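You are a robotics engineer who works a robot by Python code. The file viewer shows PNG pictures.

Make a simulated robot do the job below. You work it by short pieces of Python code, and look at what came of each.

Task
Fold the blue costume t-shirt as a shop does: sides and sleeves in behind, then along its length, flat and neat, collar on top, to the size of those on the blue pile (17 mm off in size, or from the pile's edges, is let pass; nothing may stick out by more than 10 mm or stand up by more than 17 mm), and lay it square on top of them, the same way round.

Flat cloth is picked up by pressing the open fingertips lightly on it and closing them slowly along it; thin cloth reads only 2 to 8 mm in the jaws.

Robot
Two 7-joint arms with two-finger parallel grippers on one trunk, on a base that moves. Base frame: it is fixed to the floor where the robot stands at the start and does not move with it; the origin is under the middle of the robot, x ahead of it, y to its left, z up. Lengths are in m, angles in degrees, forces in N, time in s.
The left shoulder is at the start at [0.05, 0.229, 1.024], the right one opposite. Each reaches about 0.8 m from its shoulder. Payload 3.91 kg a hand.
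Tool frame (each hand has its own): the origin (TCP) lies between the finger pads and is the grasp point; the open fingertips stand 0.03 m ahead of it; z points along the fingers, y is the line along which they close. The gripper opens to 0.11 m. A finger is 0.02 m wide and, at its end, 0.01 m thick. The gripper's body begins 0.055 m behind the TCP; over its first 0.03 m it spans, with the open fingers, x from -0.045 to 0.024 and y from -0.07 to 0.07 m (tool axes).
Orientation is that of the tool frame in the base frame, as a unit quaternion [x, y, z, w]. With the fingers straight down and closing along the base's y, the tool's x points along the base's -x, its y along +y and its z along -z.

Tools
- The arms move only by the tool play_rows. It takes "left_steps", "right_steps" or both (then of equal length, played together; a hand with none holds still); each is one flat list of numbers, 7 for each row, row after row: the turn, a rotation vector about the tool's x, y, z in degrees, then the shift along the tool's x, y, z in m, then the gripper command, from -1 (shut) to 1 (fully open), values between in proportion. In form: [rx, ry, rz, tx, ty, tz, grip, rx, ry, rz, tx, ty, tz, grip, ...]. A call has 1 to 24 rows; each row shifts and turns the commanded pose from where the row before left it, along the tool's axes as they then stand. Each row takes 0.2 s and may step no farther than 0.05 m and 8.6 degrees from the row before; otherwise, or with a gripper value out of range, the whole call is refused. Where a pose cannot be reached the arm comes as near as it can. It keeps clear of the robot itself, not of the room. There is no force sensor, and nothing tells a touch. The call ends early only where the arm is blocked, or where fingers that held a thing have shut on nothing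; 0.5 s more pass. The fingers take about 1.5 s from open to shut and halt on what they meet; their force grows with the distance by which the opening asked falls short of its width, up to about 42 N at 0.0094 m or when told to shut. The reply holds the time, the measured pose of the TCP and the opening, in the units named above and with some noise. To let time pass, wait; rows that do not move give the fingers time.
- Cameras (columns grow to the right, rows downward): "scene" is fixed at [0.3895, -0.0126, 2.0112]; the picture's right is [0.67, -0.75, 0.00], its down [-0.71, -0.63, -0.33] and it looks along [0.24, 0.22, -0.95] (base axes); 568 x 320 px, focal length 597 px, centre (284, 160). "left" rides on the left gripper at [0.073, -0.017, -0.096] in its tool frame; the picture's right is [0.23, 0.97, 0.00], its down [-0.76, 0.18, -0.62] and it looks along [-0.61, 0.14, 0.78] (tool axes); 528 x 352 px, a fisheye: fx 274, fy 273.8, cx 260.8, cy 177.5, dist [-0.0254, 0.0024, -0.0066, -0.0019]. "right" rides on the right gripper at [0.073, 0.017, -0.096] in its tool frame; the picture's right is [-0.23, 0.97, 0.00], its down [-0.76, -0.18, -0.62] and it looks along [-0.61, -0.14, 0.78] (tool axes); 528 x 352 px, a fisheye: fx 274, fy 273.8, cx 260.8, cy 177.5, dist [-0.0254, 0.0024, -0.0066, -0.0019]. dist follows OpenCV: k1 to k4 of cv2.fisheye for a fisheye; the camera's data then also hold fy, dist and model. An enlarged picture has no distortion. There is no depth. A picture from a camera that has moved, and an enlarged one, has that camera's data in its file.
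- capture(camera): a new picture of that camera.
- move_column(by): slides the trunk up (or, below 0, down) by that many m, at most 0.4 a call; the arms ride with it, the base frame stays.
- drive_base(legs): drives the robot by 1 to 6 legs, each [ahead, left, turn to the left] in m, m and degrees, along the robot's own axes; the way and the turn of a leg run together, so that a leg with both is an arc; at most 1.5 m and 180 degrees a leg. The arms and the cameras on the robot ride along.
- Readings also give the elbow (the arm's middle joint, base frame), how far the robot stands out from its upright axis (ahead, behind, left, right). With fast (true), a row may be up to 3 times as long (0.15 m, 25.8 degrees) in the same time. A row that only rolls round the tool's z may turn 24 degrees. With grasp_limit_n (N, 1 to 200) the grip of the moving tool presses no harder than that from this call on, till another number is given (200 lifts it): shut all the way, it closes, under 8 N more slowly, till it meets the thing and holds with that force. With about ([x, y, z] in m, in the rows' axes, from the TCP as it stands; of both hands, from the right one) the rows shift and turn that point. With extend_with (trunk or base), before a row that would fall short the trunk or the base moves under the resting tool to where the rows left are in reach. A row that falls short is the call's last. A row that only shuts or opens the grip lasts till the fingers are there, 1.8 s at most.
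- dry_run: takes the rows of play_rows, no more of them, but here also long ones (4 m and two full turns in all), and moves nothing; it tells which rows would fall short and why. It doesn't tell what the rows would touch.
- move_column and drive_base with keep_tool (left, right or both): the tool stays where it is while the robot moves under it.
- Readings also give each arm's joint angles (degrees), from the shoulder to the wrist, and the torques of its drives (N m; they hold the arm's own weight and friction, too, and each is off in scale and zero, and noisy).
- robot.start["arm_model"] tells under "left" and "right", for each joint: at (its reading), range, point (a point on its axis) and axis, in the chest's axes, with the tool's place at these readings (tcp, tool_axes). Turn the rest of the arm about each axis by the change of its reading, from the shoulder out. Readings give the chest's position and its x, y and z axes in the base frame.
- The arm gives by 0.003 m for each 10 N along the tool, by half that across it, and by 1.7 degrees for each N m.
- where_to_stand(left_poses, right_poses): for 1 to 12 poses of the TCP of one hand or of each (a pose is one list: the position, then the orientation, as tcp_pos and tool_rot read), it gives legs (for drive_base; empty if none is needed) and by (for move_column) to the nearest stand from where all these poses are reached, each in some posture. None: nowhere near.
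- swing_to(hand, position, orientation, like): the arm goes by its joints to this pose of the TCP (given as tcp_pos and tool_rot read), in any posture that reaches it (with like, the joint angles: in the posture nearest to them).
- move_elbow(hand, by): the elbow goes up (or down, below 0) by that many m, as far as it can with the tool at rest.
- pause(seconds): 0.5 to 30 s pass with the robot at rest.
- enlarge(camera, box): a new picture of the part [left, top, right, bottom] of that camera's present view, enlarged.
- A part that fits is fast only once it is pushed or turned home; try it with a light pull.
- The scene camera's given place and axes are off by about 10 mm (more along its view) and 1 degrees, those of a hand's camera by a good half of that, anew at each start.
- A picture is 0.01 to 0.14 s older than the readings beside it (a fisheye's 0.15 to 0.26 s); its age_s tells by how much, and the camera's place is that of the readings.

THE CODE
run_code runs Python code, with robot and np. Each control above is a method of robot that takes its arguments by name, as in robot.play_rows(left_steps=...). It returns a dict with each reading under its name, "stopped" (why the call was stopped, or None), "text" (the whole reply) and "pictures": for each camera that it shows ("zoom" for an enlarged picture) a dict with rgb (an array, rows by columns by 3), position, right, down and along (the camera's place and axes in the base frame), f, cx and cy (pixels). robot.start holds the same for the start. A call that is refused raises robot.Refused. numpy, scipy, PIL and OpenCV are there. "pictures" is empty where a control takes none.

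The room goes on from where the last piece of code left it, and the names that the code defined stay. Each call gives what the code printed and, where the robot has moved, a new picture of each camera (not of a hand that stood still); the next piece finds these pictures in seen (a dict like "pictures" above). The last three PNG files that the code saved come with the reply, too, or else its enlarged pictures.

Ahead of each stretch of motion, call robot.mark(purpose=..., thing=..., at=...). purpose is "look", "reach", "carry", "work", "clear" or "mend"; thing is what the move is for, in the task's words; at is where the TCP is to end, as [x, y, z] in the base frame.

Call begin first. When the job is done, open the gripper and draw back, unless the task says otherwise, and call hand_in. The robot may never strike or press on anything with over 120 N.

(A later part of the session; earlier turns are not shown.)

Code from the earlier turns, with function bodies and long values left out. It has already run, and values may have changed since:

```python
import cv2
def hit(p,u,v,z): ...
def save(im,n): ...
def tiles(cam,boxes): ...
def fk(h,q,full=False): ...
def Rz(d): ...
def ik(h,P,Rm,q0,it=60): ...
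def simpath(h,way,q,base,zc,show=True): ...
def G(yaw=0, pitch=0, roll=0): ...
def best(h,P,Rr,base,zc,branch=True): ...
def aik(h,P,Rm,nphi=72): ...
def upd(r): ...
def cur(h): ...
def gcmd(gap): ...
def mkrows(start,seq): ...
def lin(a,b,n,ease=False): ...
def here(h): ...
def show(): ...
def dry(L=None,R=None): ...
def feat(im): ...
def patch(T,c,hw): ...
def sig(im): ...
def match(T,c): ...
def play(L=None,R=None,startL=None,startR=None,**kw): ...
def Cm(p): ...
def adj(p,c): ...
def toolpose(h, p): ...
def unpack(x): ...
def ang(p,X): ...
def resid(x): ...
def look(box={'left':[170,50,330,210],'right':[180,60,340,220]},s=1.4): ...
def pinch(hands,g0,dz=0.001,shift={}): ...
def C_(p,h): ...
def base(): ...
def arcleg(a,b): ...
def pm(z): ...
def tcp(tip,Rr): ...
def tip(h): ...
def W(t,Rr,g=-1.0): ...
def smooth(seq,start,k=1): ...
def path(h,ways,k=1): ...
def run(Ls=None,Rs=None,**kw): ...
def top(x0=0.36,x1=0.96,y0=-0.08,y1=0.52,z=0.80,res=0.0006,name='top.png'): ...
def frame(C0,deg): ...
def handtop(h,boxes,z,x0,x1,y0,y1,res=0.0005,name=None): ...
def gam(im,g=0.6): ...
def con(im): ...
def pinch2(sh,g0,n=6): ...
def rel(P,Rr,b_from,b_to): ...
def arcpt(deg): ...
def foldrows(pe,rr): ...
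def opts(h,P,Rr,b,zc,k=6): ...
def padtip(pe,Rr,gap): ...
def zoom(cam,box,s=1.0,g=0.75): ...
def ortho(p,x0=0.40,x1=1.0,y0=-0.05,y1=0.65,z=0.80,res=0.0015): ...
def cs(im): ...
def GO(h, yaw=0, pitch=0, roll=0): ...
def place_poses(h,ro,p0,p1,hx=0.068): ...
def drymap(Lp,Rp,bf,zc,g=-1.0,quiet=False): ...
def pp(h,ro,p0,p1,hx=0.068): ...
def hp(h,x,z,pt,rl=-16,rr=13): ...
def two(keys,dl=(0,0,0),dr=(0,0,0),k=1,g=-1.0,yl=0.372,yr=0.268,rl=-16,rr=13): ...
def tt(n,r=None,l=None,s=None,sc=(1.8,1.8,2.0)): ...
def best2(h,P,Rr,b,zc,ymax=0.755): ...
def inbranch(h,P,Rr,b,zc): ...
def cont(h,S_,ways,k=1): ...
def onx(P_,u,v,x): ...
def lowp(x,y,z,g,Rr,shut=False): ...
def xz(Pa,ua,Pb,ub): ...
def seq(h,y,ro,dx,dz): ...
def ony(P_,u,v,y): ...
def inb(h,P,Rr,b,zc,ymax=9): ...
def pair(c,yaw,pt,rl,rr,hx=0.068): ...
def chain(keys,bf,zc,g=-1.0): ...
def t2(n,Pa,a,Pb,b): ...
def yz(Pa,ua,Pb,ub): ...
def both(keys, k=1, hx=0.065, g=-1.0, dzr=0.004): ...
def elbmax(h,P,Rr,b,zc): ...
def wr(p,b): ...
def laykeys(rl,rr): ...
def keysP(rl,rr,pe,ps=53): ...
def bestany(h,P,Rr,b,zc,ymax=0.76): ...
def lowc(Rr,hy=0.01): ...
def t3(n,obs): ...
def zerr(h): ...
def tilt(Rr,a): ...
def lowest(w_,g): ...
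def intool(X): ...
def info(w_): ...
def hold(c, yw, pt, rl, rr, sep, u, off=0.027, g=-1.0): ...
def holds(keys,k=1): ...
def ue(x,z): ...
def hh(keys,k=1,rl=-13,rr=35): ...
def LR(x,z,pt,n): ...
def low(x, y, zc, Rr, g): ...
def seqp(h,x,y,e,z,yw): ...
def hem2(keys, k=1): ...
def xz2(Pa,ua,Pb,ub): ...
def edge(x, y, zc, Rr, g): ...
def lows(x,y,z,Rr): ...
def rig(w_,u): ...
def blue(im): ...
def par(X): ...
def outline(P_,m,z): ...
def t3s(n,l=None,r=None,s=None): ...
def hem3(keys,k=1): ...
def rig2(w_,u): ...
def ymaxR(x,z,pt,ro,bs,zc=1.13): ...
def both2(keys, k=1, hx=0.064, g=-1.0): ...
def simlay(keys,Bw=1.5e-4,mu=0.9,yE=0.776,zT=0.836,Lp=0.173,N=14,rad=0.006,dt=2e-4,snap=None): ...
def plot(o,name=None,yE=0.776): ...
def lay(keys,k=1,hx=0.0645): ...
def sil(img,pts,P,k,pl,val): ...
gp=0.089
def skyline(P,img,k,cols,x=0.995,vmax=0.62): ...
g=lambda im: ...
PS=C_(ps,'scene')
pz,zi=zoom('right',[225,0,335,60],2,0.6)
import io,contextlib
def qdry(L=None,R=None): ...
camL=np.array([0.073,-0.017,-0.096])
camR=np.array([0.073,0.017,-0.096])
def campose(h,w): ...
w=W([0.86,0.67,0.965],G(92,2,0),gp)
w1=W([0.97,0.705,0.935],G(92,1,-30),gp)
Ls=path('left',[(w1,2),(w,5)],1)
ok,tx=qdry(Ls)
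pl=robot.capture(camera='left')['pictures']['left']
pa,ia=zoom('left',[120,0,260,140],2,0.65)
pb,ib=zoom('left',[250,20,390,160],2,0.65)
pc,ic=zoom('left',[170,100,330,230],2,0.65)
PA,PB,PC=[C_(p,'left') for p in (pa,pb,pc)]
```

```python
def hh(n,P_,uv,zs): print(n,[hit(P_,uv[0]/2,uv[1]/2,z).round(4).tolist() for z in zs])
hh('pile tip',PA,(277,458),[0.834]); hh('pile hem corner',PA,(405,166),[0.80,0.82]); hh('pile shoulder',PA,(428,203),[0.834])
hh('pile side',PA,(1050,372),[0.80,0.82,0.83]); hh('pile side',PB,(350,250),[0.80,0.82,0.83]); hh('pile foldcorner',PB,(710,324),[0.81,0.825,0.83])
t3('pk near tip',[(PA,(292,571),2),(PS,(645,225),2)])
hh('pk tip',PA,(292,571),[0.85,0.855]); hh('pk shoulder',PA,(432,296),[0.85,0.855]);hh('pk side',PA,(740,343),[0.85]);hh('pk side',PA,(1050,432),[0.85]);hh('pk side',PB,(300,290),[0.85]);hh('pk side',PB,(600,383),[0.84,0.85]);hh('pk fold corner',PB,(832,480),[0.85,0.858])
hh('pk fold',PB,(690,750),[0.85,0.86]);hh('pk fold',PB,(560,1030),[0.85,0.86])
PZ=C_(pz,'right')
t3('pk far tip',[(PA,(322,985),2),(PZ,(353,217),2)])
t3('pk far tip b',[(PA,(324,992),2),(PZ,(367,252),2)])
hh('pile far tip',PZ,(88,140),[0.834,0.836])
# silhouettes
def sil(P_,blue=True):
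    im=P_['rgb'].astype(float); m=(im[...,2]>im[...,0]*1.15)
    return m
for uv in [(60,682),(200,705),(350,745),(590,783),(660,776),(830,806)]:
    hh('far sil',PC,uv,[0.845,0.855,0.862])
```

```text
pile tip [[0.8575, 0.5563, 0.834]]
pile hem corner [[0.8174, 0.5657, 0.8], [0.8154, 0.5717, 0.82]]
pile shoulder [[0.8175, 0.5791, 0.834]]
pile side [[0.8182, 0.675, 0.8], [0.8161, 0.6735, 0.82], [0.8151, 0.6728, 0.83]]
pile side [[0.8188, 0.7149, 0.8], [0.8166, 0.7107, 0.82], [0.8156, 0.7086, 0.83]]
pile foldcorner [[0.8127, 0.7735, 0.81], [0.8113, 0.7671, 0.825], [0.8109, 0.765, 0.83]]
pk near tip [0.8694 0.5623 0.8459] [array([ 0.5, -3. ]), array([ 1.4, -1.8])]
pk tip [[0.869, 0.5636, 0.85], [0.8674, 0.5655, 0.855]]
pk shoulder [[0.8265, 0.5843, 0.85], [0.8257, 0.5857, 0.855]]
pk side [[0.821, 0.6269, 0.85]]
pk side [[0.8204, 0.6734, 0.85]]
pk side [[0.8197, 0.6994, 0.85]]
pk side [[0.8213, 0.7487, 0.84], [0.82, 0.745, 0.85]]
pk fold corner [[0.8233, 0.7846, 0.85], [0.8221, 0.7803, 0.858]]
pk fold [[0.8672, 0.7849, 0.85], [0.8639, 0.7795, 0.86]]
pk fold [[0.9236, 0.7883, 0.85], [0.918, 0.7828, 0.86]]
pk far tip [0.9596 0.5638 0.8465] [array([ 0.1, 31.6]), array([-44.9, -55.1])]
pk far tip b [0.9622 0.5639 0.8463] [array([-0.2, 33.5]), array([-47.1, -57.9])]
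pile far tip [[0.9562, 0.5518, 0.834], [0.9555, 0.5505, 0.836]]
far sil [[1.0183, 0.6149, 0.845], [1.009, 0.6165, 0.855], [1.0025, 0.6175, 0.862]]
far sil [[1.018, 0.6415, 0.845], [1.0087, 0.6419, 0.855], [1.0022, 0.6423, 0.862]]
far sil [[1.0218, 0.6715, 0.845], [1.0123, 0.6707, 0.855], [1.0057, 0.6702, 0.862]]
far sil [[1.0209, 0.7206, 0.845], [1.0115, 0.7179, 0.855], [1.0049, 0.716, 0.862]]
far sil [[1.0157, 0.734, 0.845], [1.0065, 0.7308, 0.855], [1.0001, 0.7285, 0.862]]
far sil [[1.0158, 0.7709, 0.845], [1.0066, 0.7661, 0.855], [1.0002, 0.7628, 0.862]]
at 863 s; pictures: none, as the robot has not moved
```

```python
from scipy.spatial.transform import Rotation as Rot_
p0,R0=cur('right')[:2]
M0=R0.as_matrix() if hasattr(R0,'as_matrix') else R0
print(M0.round(2))
body=np.array([[x,y,z] for x in(-0.045,0.03) for y in(-0.07,0.07) for z in(-0.055,-0.12)]+[[0.1,y,z] for y in(-0.01,0.045) for z in(-0.07,-0.12)]+[[0.055*np.cos(a),0.055*np.sin(a),z] for a in np.arange(0,6.28,0.5) for z in(-0.15,-0.28)]+[[x,y,0.03] for x in(-.01,.01) for y in(-.04,.04)])
cands=[]
for yaw in range(90,220,10):
  for pit in range(-10,61,10):
    for rol in range(-60,21,10):
      R_=G(yaw,pit,rol); M=R_.as_matrix() if hasattr(R_,'as_matrix') else R_
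      B=body@M.T; c=M@camR
      px=1.022-B[:,0].max()
      for cy,cz in[(0.42,0.98),(0.40,1.02)]:
        cam=np.array([px+c[0],cy,cz]); p=cam-c
        Bw=B+p
        if Bw[:,2].min()<0.86 or Bw[:,1].max()>0.55: continue
        ok=True
        for X in([1.005,0.58,0.84],[1.0,0.78,0.85]):
          v=M.T@(np.array(X)-cam); 
          x,y,z=v@[-0.23,0.97,0],v@[-0.76,-0.18,-0.62],v@[-0.61,-0.14,0.78]
          r=np.hypot(x,y);t=np.arctan2(r,z);u,vv=260.8+274*t*x/r,177.5+274*t*y/r
          if not(70<u<450 and 15<vv<95): ok=False
        if ok:
          ang=np.degrees(Rot_.from_matrix(M0.T@M).magnitude())
          cands.append((cam[0],ang,yaw,pit,rol,cy,cz,p))
cands.sort(key=lambda c:-c[0]+0.0002*c[1])
for c in cands[:25]: print(np.round(c[0],3),round(c[1]),c[2:7],c[7].round(3))
```

```text
[[-0.94  0.14  0.32]
 [ 0.31  0.75  0.58]
 [-0.16  0.64 -0.75]]
0.918 93 (180, 10, -50, 0.4, 1.02) [0.934 0.52  1.011]
0.891 22 (100, 40, -10, 0.4, 1.02) [0.972 0.454 0.946]
0.889 24 (100, 30, -10, 0.4, 1.02) [0.972 0.441 0.941]
0.887 17 (100, 40, -20, 0.42, 0.98) [0.982 0.466 0.919]
0.886 20 (100, 30, -20, 0.42, 0.98) [0.983 0.455 0.915]
0.886 20 (100, 30, -20, 0.4, 1.02) [0.983 0.435 0.955]
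0.894 76 (160, 10, -50, 0.4, 1.02) [0.95  0.508 1.011]
0.881 24 (110, 50, -30, 0.42, 0.98) [0.977 0.481 0.937]
0.881 26 (110, 40, -20, 0.4, 1.02) [0.967 0.462 0.959]
0.879 23 (110, 40, -30, 0.42, 0.98) [0.977 0.474 0.933]
0.88 32 (120, 60, -40, 0.42, 0.98) [0.974 0.491 0.952]
0.879 29 (110, 30, -20, 0.4, 1.02) [0.968 0.452 0.955]
0.879 32 (120, 50, -30, 0.4, 1.02) [0.963 0.477 0.977]
0.877 27 (110, 30, -30, 0.42, 0.98) [0.978 0.466 0.931]
0.877 27 (110, 30, -30, 0.4, 1.02) [0.978 0.446 0.971]
0.876 34 (110, 20, -20, 0.4, 1.02) [0.97  0.441 0.953]
0.876 33 (110, 20, -30, 0.4, 1.02) [0.981 0.438 0.97 ]
0.876 37 (130, 60, -50, 0.42, 0.98) [0.971 0.495 0.962]
0.875 32 (120, 40, -30, 0.4, 1.02) [0.963 0.47  0.973]
0.882 69 (140, 0, -50, 0.42, 0.98) [0.972 0.501 0.974]
0.88 65 (160, 30, -60, 0.4, 1.02) [0.942 0.505 1.025]
0.875 37 (130, 50, -40, 0.4, 1.02) [0.959 0.483 0.99 ]
0.873 31 (120, 40, -40, 0.42, 0.98) [0.973 0.482 0.949]
0.879 63 (150, 20, -50, 0.4, 1.02) [0.951 0.497 1.009]
0.874 42 (140, 60, -60, 0.42, 0.98) [0.967 0.498 0.973]
at 863 s; pictures: none, as the robot has not moved
```

```python
cands=[]
for yaw in range(100,281,10):
  for pit in range(-50,61,10):
    for rol in range(-70,31,10):
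      R_=G(yaw,pit,rol); M=R_.as_matrix()
      B=body@M.T; c=M@camR
      px=1.022-B[:,0].max()
      for cy,cz in[(0.42,0.98),(0.38,0.96),(0.40,1.04),(0.48,1.05),(0.5,1.12)]:
        cam=np.array([px+c[0],cy,cz]); p=cam-c
        Bw=B+p
        if Bw[:,2].min()<0.90 or Bw[:,1].max()>0.58 or cam[0]<0.95: continue
        ok=True
        for X in([1.005,0.58,0.84],[1.0,0.78,0.85]):
          v=M.T@(np.array(X)-cam); 
          x,y,z=v@[-0.23,0.97,0],v@[-0.76,-0.18,-0.62],v@[-0.61,-0.14,0.78]
          r=np.hypot(x,y);t=np.arctan2(r,z);u,vv=260.8+274*t*x/r,177.5+274*t*y/r
          if not((60<u<460 and 15<vv<90) or (170<u<315 and 15<vv<190)): ok=False
        if ok:
          ang=np.degrees(Rot_.from_matrix(M0.T@M).magnitude())
          cands.append((cam[0],ang,yaw,pit,rol,cy,cz,p))
cands.sort(key=lambda c:-c[0]+0.0004*c[1])
print(len(cands))
n=0
for c in cands[:60]:
    if n>=14: break
    w=(c[7],G(*c[2:5]),1.0); N=int(c[1]/7)+2
    if N>24: continue
    ok,tx=qdry(None,path('right',[(w,N)],1)); n+=1
    print(np.round(c[0],3),round(c[1]),c[2:7],c[7].round(3),ok,'' if ok else tx[28:150])
```

```text
74
0.983 145 (220, -20, -20, 0.4, 1.04) [0.947 0.502 0.985] False  row 8, 9, 10, 11, 12, 13, 14, 15, 16, 17, 18, 19, 20, 21, 22 (row 8: joint 7 at its end (1 is at the shoulder); short by 
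0.98 139 (210, -30, -30, 0.42, 0.98) [0.957 0.535 0.948] False  row 8, 9, 10, 11, 12, 13, 14, 15, 16, 17, 18, 19, 20, 21 (row 8: joint 7 at its end (1 is at the shoulder); short by 0.00
0.977 137 (200, -40, -40, 0.38, 0.96) [0.965 0.501 0.951] False  row 9, 10, 11, 12, 13, 14, 15, 16, 17, 18, 19, 20, 21 (row 9: joint 7 at its end (1 is at the shoulder); short by 0.002 m
0.977 138 (190, -50, -50, 0.38, 0.96) [0.971 0.501 0.969] False  row 11, 12, 13, 14, 15, 16, 17, 18, 19, 20, 21 (row 11: joint 7 at its end (1 is at the shoulder); short by 0.003 m and 7
0.98 146 (220, -20, -10, 0.4, 1.04) [0.957 0.496 0.969] False  row 8, 9, 10, 11, 12, 13, 14, 15, 16, 17, 18, 19, 20, 21, 22 (row 8: joint 7 at its end (1 is at the shoulder); short by 
0.981 147 (220, -30, -20, 0.4, 1.04) [0.952 0.508 0.992] False  row 9, 10, 11, 12, 13, 14, 15, 16, 17, 18, 19, 20, 21, 22, 23 (row 9: joint 7 at its end (1 is at the shoulder); short by
0.985 157 (280, -20, 20, 0.48, 1.05) [0.94  0.528 0.948] True 
0.978 142 (200, -50, -40, 0.38, 0.96) [0.967 0.501 0.956] False  row 11, 12, 13, 14, 15, 16, 17, 18, 19, 20, 21, 22 (row 11: joint 7 at its end (1 is at the shoulder); short by 0.004 m a
0.977 143 (210, -40, -20, 0.4, 1.04) [0.974 0.515 1.001] False  row 9, 10, 11, 12, 13, 14, 15, 16, 17, 18, 19, 20, 21, 22 (row 9: joint 7 at its end (1 is at the shoulder); short by 0.0
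0.978 148 (220, -30, -10, 0.4, 1.04) [0.964 0.504 0.978] False  row 9, 10, 11, 12, 13, 14, 15, 16, 17, 18, 19, 20, 21, 22, 23 (row 9: joint 7 at its end (1 is at the shoulder); short by
0.979 150 (220, -40, -20, 0.4, 1.04) [0.956 0.513 1.001] False  row 9, 10, 11, 12, 13, 14, 15, 16, 17, 18, 19, 20, 21, 22, 23 (row 9: joint 7 at its end (1 is at the shoulder); short by
0.974 139 (210, -30, -20, 0.4, 1.04) [0.964 0.512 0.992] False  row 9, 10, 11, 12, 13, 14, 15, 16, 17, 18, 19, 20, 21 (row 9: joint 7 at its end (1 is at the shoulder); short by 0.004 m
0.976 146 (210, -50, -20, 0.42, 0.98) [0.978 0.538 0.951] False  row 10, 11, 12, 13, 14, 15, 16, 17, 18, 19, 20, 21, 22 (row 10: joint 7 at its end (1 is at the shoulder); short by 0.003
0.976 146 (210, -50, -20, 0.4, 1.04) [0.978 0.518 1.011] False  row 10, 11, 12, 13, 14, 15, 16, 17, 18, 19, 20, 21, 22 (row 10: joint 7 at its end (1 is at the shoulder); short by 0.003
at 863 s; pictures: scene
```

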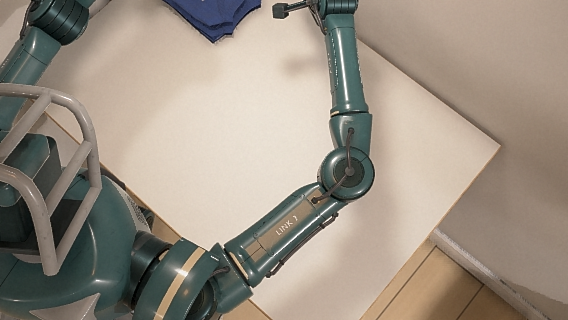

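```python
cands=[]
for yaw in range(80,151,10):
  for pit in range(-10,51,10):
    for rol in range(-40,31,10):
      R_=G(yaw,pit,rol); M=R_.as_matrix()
      B=body@M.T; c=M@camR
      px=1.015-B[:,0].max()
      for cy,cz in[(0.45,1.15),(0.45,1.22),(0.52,1.2),(0.42,1.28)]:
       for dx in (0,0.02):
        cam=np.array([px+c[0]-dx,cy,cz]); p=cam-c
        Bw=B+p
        if Bw[:,1].max()>0.6: continue
        ok=True
        for X in([1.005,0.58,0.84],[1.0,0.78,0.85],[0.96,0.56,0.85]):
          v=M.T@(np.array(X)-cam); 
          x,y,z=v@[-0.23,0.97,0],v@[-0.76,-0.18,-0.62],v@[-0.61,-0.14,0.78]
          r=np.hypot(x,y);t=np.arctan2(r,z);u,vv=260.8+274*t*x/r,177.5+274*t*y/r
          if not((60<u<460 and 15<vv<90) or (170<u<315 and 15<vv<190)): ok=False
        if ok:
          ang=np.degrees(Rot_.from_matrix(M0.T@M).magnitude())
          cands.append((np.degrees(np.arctan2(1.007-cam[0],cz-0.855)),ang,yaw,pit,rol,cy,cz,p,cam))
cands.sort(key=lambda c:c[0]+0.06*c[1])
print(len(cands))
good=[]
for c in cands[:400:8]:
    if len(good)>=4: break
    w=(c[7],G(*c[2:5]),1.0); N=max(int(c[1]/7)+2,8)
    ok,tx=qdry(None,path('right',[(w,N)],1))
    if ok: good.append(c)
    print(np.round(c[0],1),round(c[1]),c[2:7],c[7].round(3),c[8].round(3),ok,'' if ok else tx[28:130])
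```

```text
301
15.7 13 (80, 40, 0, 0.42, 1.28) [0.968 0.455 1.196] [0.887 0.42  1.28 ] False  row 6, 7, 8 (row 6: the arm is stretched; short by 0.018 m and 1.0 degrees; the last pose is in reach
15.7 36 (90, 10, 0, 0.42, 1.28) [0.961 0.42  1.183] [0.888 0.42  1.28 ] False  row 5, 6, 7, 8 (row 5: joint 4 at its end (1 is at the shoulder); short by 0.025 m and 5.0 degrees; n
16.6 41 (100, 10, 0, 0.42, 1.28) [0.953 0.433 1.183] [0.881 0.42  1.28 ] False  row 4, 5, 6, 7, 8 (row 4: the arm is stretched; short by 0.005 m and 1.0 degrees; no clear posture re
18.1 23 (90, 30, 0, 0.45, 1.22) [0.961 0.483 1.128] [0.888 0.45  1.22 ] False  row 5, 6, 7, 8 (row 5: the arm is stretched; short by 0.004 m and 1.0 degrees; no clear posture reach
18.2 28 (90, 20, 0, 0.42, 1.28) [0.941 0.437 1.184] [0.868 0.42  1.28 ] False  row 5, 6, 7, 8 (row 5: joint 4 at its end (1 is at the shoulder); short by 0.006 m and 1.0 degrees; t
18.2 36 (90, 10, 0, 0.42, 1.28) [0.941 0.42  1.183] [0.868 0.42  1.28 ] False  row 5, 6, 7, 8 (row 5: joint 4 at its end (1 is at the shoulder); short by 0.013 m and 2.0 degrees; t
19.3 23 (80, 40, 10, 0.45, 1.22) [0.943 0.495 1.127] [0.879 0.45  1.22 ] False  row 6, 7, 8 (row 6: the arm is stretched; short by 0.008 m and 1.0 degrees; the last pose is in reach
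18.3 46 (130, 40, -20, 0.42, 1.28) [0.926 0.507 1.219] [0.867 0.42  1.28 ] False  row 5, 6, 7, 8 (row 5: joint 4 at its end (1 is at the shoulder); short by 0.007 m and 1.0 degrees; t
18.3 51 (140, 40, -30, 0.42, 1.28) [0.925 0.516 1.233] [0.867 0.42  1.28 ] False  row 6, 7, 8, 9 (row 6: joint 7 at its end (1 is at the shoulder); short by 0.01 m and 2.0 degrees; th
17.3 69 (150, 20, -20, 0.42, 1.28) [0.919 0.511 1.213] [0.874 0.42  1.28 ] False  row 6, 7, 8, 9, 10, 11 (row 6: joint 7 at its end (1 is at the shoulder); short by 0.007 m and 2.0 de
19.6 35 (100, 20, 0, 0.42, 1.28) [0.924 0.449 1.184] [0.856 0.42  1.28 ] False  row 5, 6, 7, 8 (row 5: the arm is stretched; short by 0.007 m and 1.0 degrees; the last pose is in re
20.9 16 (80, 30, 0, 0.45, 1.22) [0.945 0.47  1.128] [0.867 0.45  1.22 ] False  row 7, 8 (row 7: joint 4 at its end (1 is at the shoulder); short by 0.01 m and 1.0 degrees; the last
20.2 33 (80, 40, 20, 0.42, 1.28) [0.897 0.474 1.181] [0.851 0.42  1.28 ] False  row 6, 7, 8 (row 6: the arm is stretched; short by 0.006 m and 1.0 degrees; the last pose is in reach
20.1 37 (110, 20, -10, 0.45, 1.22) [0.953 0.492 1.137] [0.873 0.45  1.22 ] False  row 5, 6, 7, 8 (row 5: the arm is stretched; short by 0.008 m and 2.0 degrees; no clear posture reach
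20.1 41 (100, 10, 0, 0.52, 1.2) [0.953 0.533 1.103] [0.881 0.52  1.2  ] False  row 4, 5, 6, 7, 8 (row 4: the arm is stretched; short by 0.009 m and 2.0 degrees; no clear posture re
22.1 13 (80, 40, 0, 0.45, 1.15) [0.968 0.485 1.066] [0.887 0.45  1.15 ] False  row 8 (row 8: the arm is stretched; short by 0.007 m and 1.0 degrees; the last pose is in reach with 
21.6 24 (100, 30, -10, 0.45, 1.22) [0.945 0.491 1.141] [0.862 0.45  1.22 ] False  row 7, 8 (row 7: joint 4 at its end (1 is at the shoulder); short by 0.022 m and 3.0 degrees; the las
20.5 47 (130, 30, -20, 0.42, 1.28) [0.914 0.499 1.215] [0.848 0.42  1.28 ] False  row 6, 7, 8 (row 6: joint 4 at its end (1 is at the shoulder); short by 0.021 m and 4.0 degrees; the 
20.7 51 (110, 0, -10, 0.45, 1.22) [0.958 0.464 1.138] [0.869 0.45  1.22 ] False  row 5, 6, 7, 8, 9 (row 5: the arm is stretched; short by 0.004 m and 1.0 degrees; no clear posture re
20.8 50 (120, 30, 0, 0.42, 1.28) [0.892 0.485 1.188] [0.845 0.42  1.28 ] False  row 6, 7, 8, 9 (row 6: the arm is stretched; short by 0.02 m and 4.0 degrees; the last pose is in rea
20.3 63 (150, 30, -30, 0.42, 1.28) [0.898 0.521 1.231] [0.85 0.42 1.28] False  row 7, 8, 9, 10 (row 7: joint 7 at its end (1 is at the shoulder); short by 0.01 m and 2.0 degrees; t
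20.0 69 (150, 20, -20, 0.45, 1.22) [0.919 0.541 1.153] [0.874 0.45  1.22 ] False  row 7, 8, 9, 10, 11 (row 7: joint 7 at its end (1 is at the shoulder); short by 0.018 m and 6.0 degre
20.4 65 (140, 20, -10, 0.42, 1.28) [0.897 0.496 1.197] [0.849 0.42  1.28 ] False  row 7, 8, 9, 10, 11 (row 7: the arm is stretched; short by 0.018 m and 5.0 degrees; the last pose is 
22.5 33 (80, 40, 20, 0.42, 1.28) [0.877 0.474 1.181] [0.831 0.42  1.28 ] False  row 7, 8 (row 7: joint 4 at its end (1 is at the shoulder); short by 0.005 m and 1.0 degrees; the las
23.0 32 (120, 50, -30, 0.45, 1.22) [0.936 0.527 1.177] [0.852 0.45  1.22 ] False  row 8 (row 8: the arm is stretched; short by 0.007 m and 1.0 degrees; the last pose is in reach with 
23.2 37 (100, 10, -10, 0.52, 1.2) [0.947 0.533 1.116] [0.859 0.52  1.2  ] False  row 5, 6, 7, 8 (row 5: the arm is stretched; short by 0.011 m and 2.0 degrees; no clear posture reach
23.9 33 (110, 30, -10, 0.45, 1.15) [0.951 0.505 1.071] [0.876 0.45  1.15 ] False  row 6, 7, 8 (row 6: the arm is stretched; short by 0.005 m and 1.0 degrees; no clear posture reaches 
24.3 30 (80, 20, 10, 0.52, 1.2) [0.909 0.531 1.093] [0.851 0.52  1.2  ] False  row 6, 7, 8 (row 6: joint 4 at its end (1 is at the shoulder); short by 0.017 m and 3.0 degrees; no c
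25.3 21 (90, 40, 0, 0.45, 1.15) [0.941 0.499 1.066] [0.868 0.45  1.15 ] False  row 8 (row 8: the arm is stretched; short by 0.005 m and 1.0 degrees; the last pose is in reach with 
24.9 30 (90, 40, 10, 0.45, 1.22) [0.893 0.506 1.127] [0.838 0.45  1.22 ] False  row 8 (row 8: the arm is stretched; short by 0.022 m and 4.0 degrees; the last pose is in reach with 
23.7 55 (130, 20, -10, 0.45, 1.22) [0.907 0.516 1.137] [0.847 0.45  1.22 ] False  row 6, 7, 8, 9 (row 6: the arm is stretched; short by 0.008 m and 2.0 degrees; the last pose is in re
23.4 65 (140, 20, -10, 0.45, 1.22) [0.897 0.526 1.137] [0.849 0.45  1.22 ] False  row 7, 8, 9, 10, 11 (row 7: joint 7 at its end (1 is at the shoulder); short by 0.008 m and 3.0 degre
25.2 41 (130, 40, -30, 0.45, 1.15) [0.943 0.534 1.103] [0.868 0.45  1.15 ] False  row 8 (row 8: joint 7 at its end (1 is at the shoulder); short by 0.019 m and 5.0 degrees; the last p
25.7 44 (130, 30, -30, 0.45, 1.15) [0.945 0.528 1.101] [0.865 0.45  1.15 ] False  row 8 (row 8: joint 7 at its end (1 is at the shoulder); short by 0.018 m and 5.0 degrees; the last p
27.3 26 (110, 40, -20, 0.45, 1.15) [0.94  0.512 1.089] [0.854 0.45  1.15 ] True 
28.2 38 (120, 30, -20, 0.45, 1.15) [0.928 0.516 1.085] [0.849 0.45  1.15 ] True 
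28.7 42 (120, 20, -20, 0.45, 1.15) [0.93  0.506 1.083] [0.846 0.45  1.15 ] True 
28.0 63 (150, 30, -30, 0.45, 1.15) [0.898 0.551 1.101] [0.85 0.45 1.15] False  row 8, 9, 10 (row 8: joint 7 at its end (1 is at the shoulder); short by 0.008 m and 3.0 degrees; the
at 863 s; pictures: scene
```

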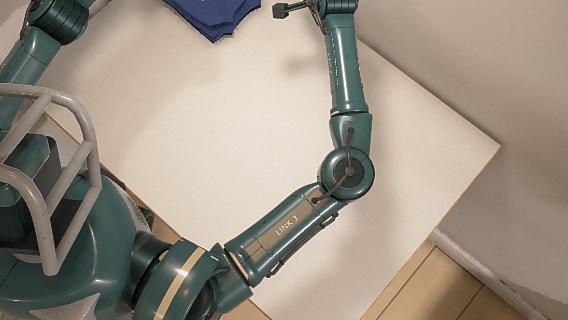

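```python
def pix(h,w,X,dz=0):
    p,R_,_=w; M=R_.as_matrix(); s=1 if h=='right' else -1
    cam=p+M@np.array([0.073,0.017*s,-0.096])+[0,0,dz]
    v=M.T@(np.array(X)-cam)
    x,y,z=v@[-0.23*s,0.97,0],v@[-0.76,-0.18*s,-0.62],v@[-0.61,-0.14*s,0.78]
    r=np.hypot(x,y);t=np.arctan2(r,z); return round(260.8+274*t*x/r),round(177.5+274*t*y/r)
pts=[[1.005,0.58,0.84],[1.0,0.78,0.85],[0.96,0.56,0.85],[0.82,0.58,0.85],[0.82,0.78,0.85]]
for t,R_ in [([0.975,0.47,0.97],(80,40,0)),([0.975,0.48,0.97],(80,40,5)),([0.97,0.48,0.97],(80,40,10))]:
    w=W(t,G(*R_),1.0); M=w[1].as_matrix()
    ok,tx=qdry(None,path('right',[(w,4)],1))
    print(t,R_,ok,campose('right',w)[0].round(3),'maxx',(body@M.T+w[0])[:,0].max().round(3),[pix('right',w,X,0.22) for X in pts],'' if ok else tx[28:130])
print({k:v for k,v in robot.start.items() if k not in('pictures','arm_model','text')}.keys())
print(robot.start['text'][:1500])
```

```text
[0.975, 0.47, 0.97] (80, 40, 0) True [0.891 0.416 1.077] maxx 1.019 [(185, 64), (267, 13), (166, 48), (136, -28), (232, -66)] 
[0.975, 0.48, 0.97] (80, 40, 5) True [0.902 0.42  1.082] maxx 1.027 [(186, 82), (268, 33), (167, 66), (139, -11), (234, -46)] 
[0.97, 0.48, 0.97] (80, 40, 10) False [0.908 0.415 1.086] maxx 1.044 [(192, 100), (273, 53), (173, 83), (148, 6), (241, -25)]  row 4 (row 4: the arm is stretched; short by 0.007 m and 5.0 degrees; no clear posture reaches the la
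dict_keys(['stopped', 'clock', 'left_tcp_pos', 'left_tool_rot', 'left_finger_gap', 'left_joint angles', 'left_joint torques', 'left_elbow', 'right_tcp_pos', 'right_tool_rot', 'right_finger_gap', 'right_joint angles', 'right_joint torques', 'right_elbow', 'trunk travel left (down, up)', 'robot x, y, heading', 'stands out', 'chest position', 'chest axes'])
clock: 0.0
left_tcp_pos: [0.431, 0.3389, 1.0784]
left_tool_rot: [-0.001, 1.0, -0.002, -0.004]
left_finger_gap: 0.1098
left_joint angles: [-24.6, 133.0, 39.7, 87.9, 128.7, -97.6, 24.4]
left_joint torques: [11.23, 5.39, 5.87, -2.41, 0.11, -0.01, -0.03]
left_elbow: [0.156, 0.447, 1.2181]
right_tcp_pos: [0.4157, -0.0232, 1.1163]
right_tool_rot: [0.003, 1.0, -0.001, 0.001]
right_finger_gap: 0.1098
right_joint angles: [139.3, 11.4, -107.7, 75.9, -42.4, 97.4, -119.9]
right_joint torques: [7.0, 2.73, 2.39, -2.98, 0.21, -0.01, -0.25]
right_elbow: [0.2549, -0.272, 1.2531]
trunk travel left (down, up): [-0.244, 0.259]
robot x, y, heading: [0.0005, 0.0033, -0.0]
stands out: [0.48, 0.3, 0.52, 0.34]
chest position: [-0.0001, 0.0, 1.0243]
chest axes: [[1.0, 0.0, 0.0], [0.0, 1.0, 0.0], [0.0, 0.0, 1.0]]
at 863 s; pictures: scene
```

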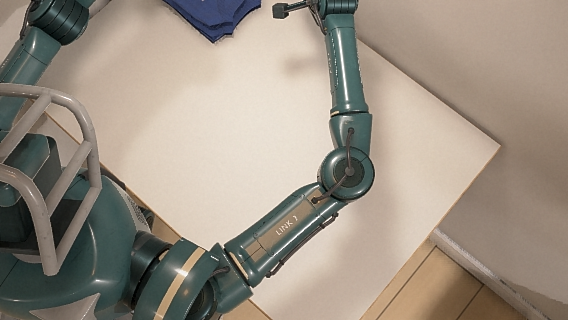

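```python
w=W([0.97,0.476,0.97],G(80,38,4),1.0)
Rs=path('right',[(w,4)],1)
wl=W([0.86,0.67,0.965],G(92,2,0),1.0)
Ls=path('left',[(wl,4)],1)
ok,tx=qdry(Ls,Rs); print(ok,tx[:200],len(Ls),len(Rs))
if ok and len(Ls)==len(Rs):
    robot.mark(purpose='clear',thing='blue costume t-shirt',at=[float(w[0][0]),float(w[0][1]),float(w[0][2]+0.2)])
    r=run(Ls,Rs); print(r['stopped'])
    q1,j1=zoom('right',[190,0,420,150],2,0.65); save(j1,'q1.png')
    q1b,j1b=zoom('right',[200,20,320,140],2,0.65); save(j1b,'q1b.png')
    q1c,j1c=zoom('right',[290,0,410,120],2,0.65); save(j1c,'q1c.png')
    la2=[zoom('left',b,2,0.65) for b in ([120,0,260,140],[250,20,390,160],[130,90,350,230])]
    r=robot.move_column(by=0.2); CMD={}; print(r['stopped']); upd(r) if 'upd' in globals() else None
    show()
```

```text
True every row is in reach 4 4
left at [0.8599 0.6685 0.9947] err mm [-0.1 -0.5 -0.3] deg [-0.1  0.3 -0. ] gap 0.1098 tq [20.41, 1.02, 2.89, 2.15, 0.08, -0.04, -0.05]
right at [0.9681 0.4575 0.9935] err mm [-0.8  0.  -0.1] deg [-0.   0.1  0. ] gap 0.1098 tq [12.12, 0.84, 0.7, 1.61, 0.7, -0.33, -0.13]
None
the arm was blocked (the scanner: something stands in the trunk's way); the commanded pose is now the measured one
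STOPPED the arm was blocked (the scanner: something stands in the trunk's way); the commanded pose is now the measured one
left [0.8603, 0.6689, 1.1748] [-0.017, 1.0, 0.017, -0.003] gap 0.1098 q [94.4, 2.6, -52.4, 28.6, 55.6, -111.7, 9.3] tq [21.42, 0.19, 2.71, 1.85, 0.06, 0.0, -0.07] elb [0.5781, 0.6859, 1.267]
right [0.9689, 0.4573, 1.1734] [0.072, 0.942, 0.326, -0.004] gap 0.1098 q [96.9, 3.9, -75.5, 14.5, -69.2, 82.2, -146.9] tq [12.18, -0.35, 0.67, 0.5, 0.86, -0.23, -0.22] elb [0.6822, 0.24, 1.273]
base [0.2809, 0.3801, 13.2] chest [0.2814, 0.3826, 1.2309] out [0.72, 0.3, 0.3, 0.3] t 868.1
at 868 s; pictures: scene, right, left, q1.png, q1b.png, q1c.png
```

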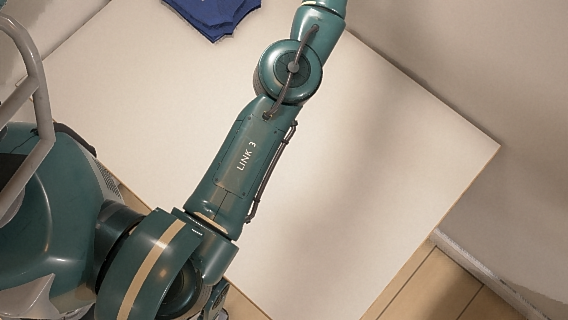

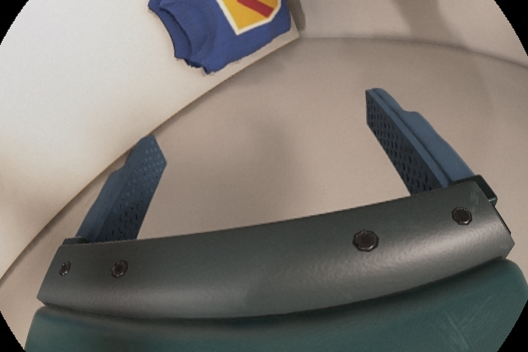

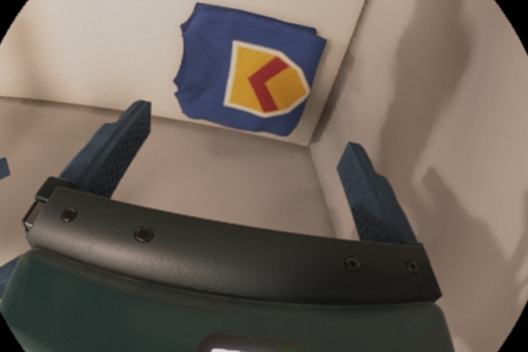

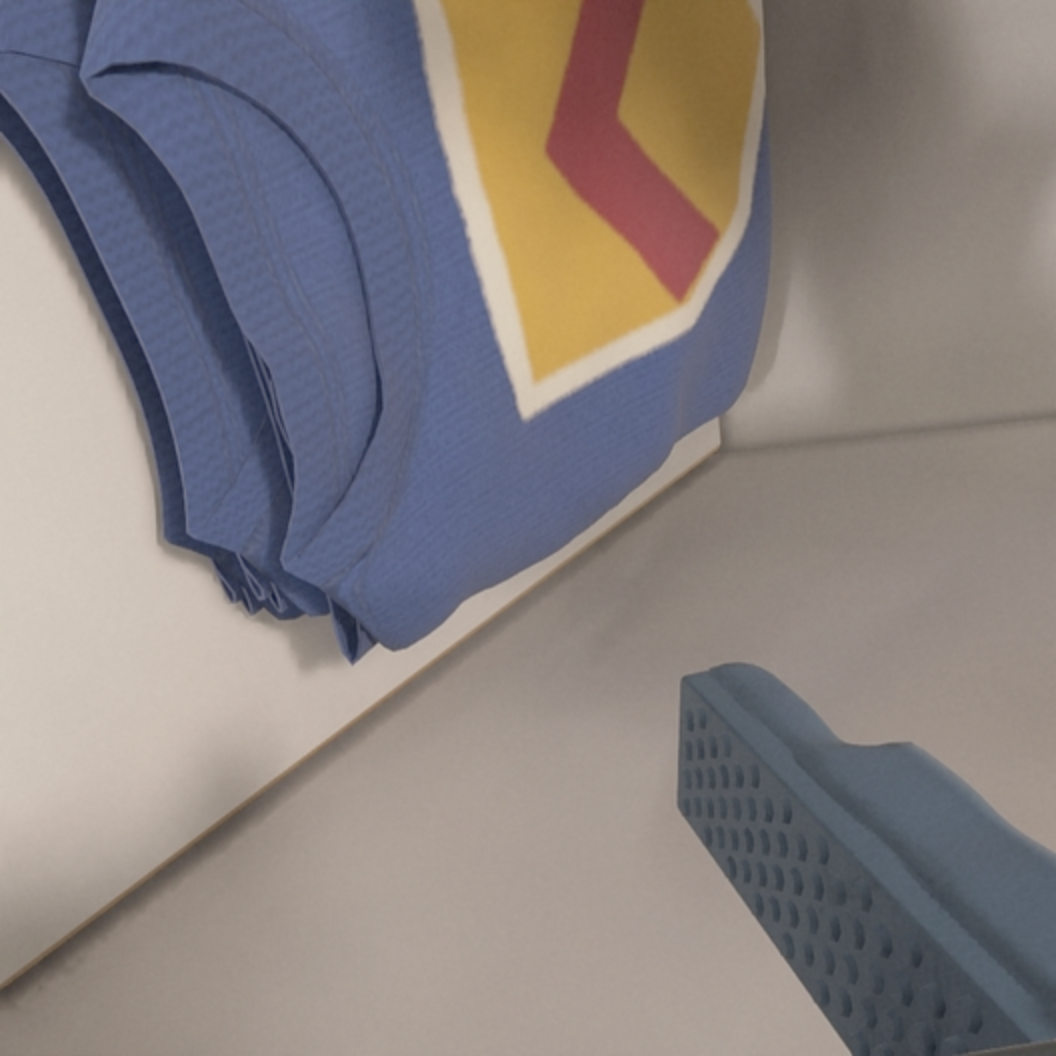

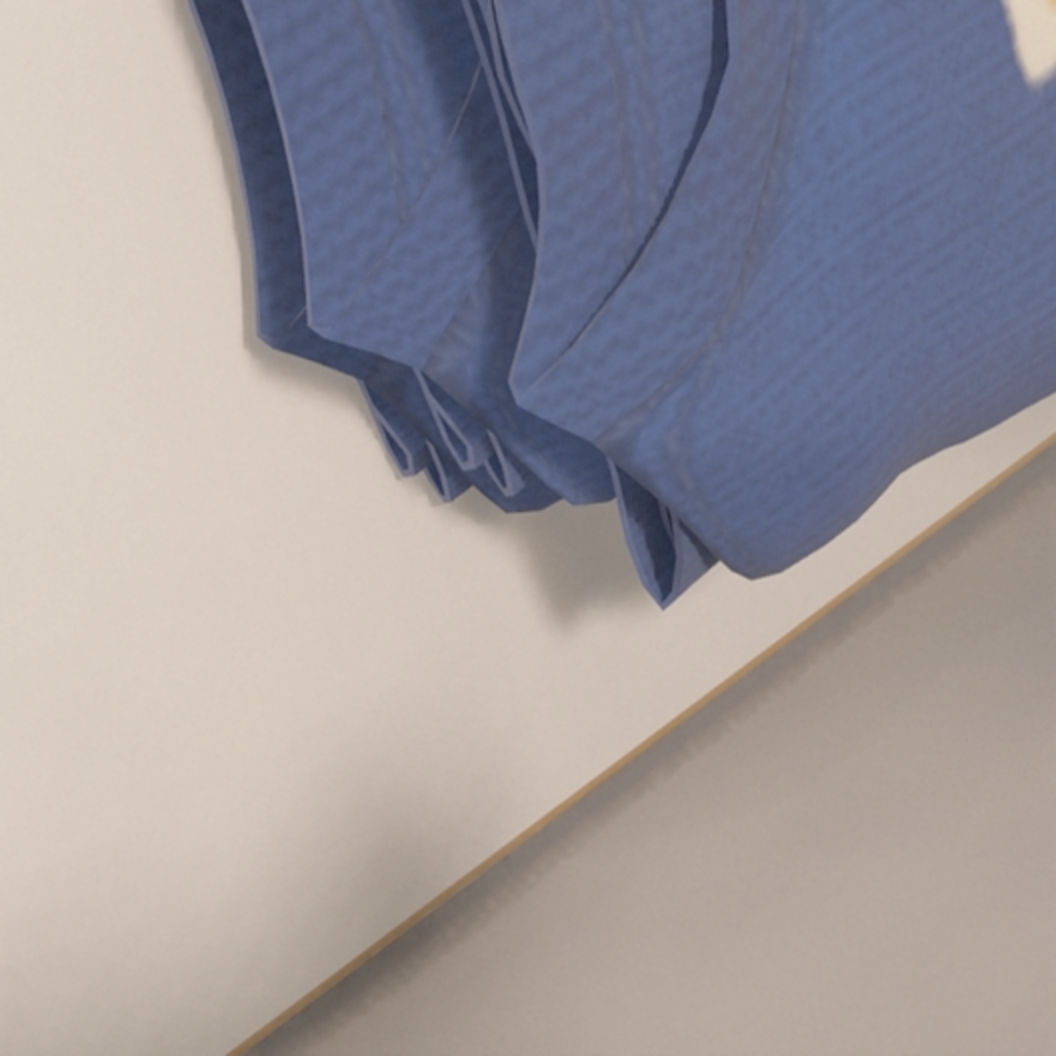

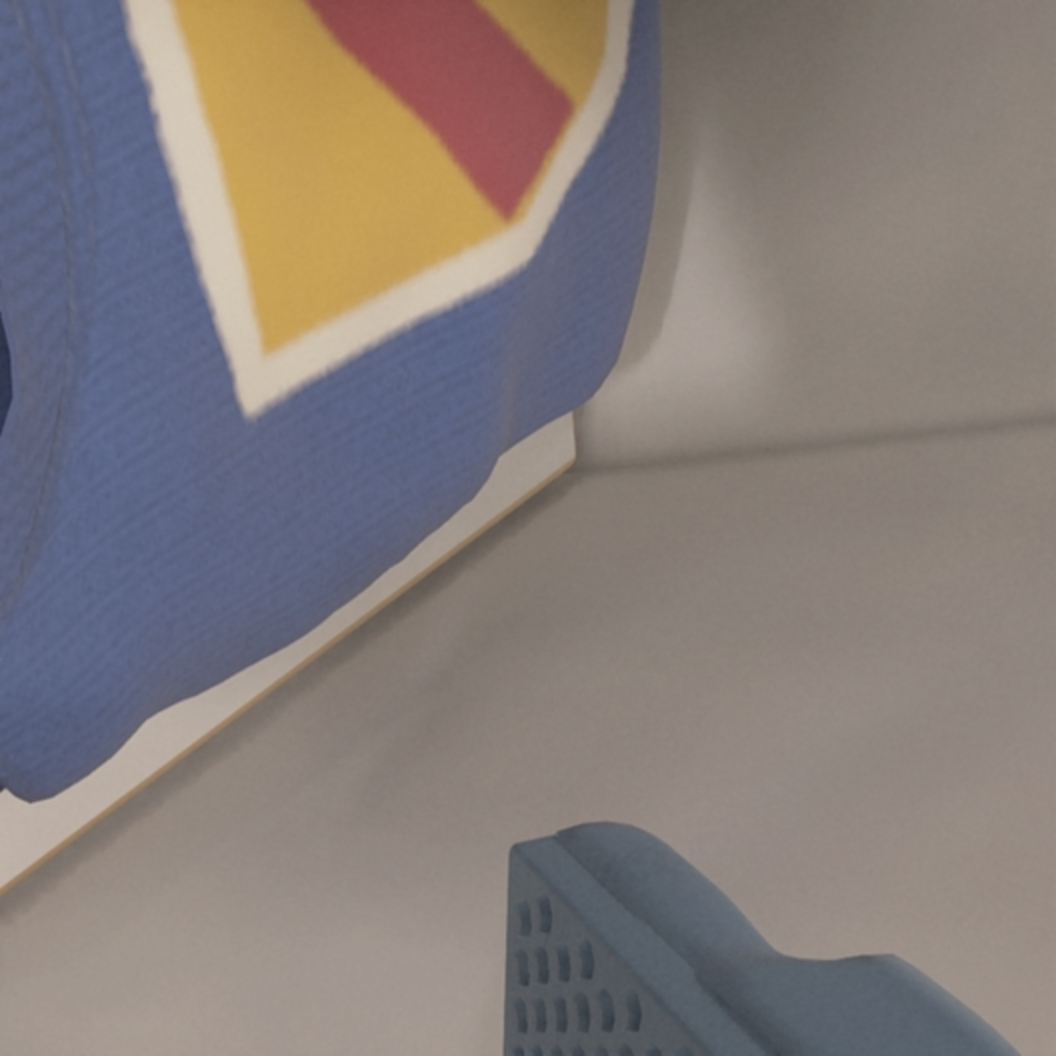

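```python
q2,j2=zoom('right',[140,0,240,100],2,0.65); save(j2,'q2.png')
q3,j3=zoom('right',[205,0,305,90],2,0.65); save(j3,'q3.png')
q4,j4=zoom('left',[170,0,335,145],2,0.65); save(j4,'q4.png')
Q1,Q1b,Q1c,Q2,Q3=[C_(p,'right') for p in(q1,q1b,q1c,q2,q3)];Q4=C_(q4,'left')
print(Q1['position'],Q2['position'],Q4['position'])
```

```text
[0.9055552  0.42173692 1.07711797] [0.90606045 0.42150807 1.257126  ] [0.78775258 0.65334556 1.27382075]
at 868 s; pictures: q2.png, q3.png, q4.png
```

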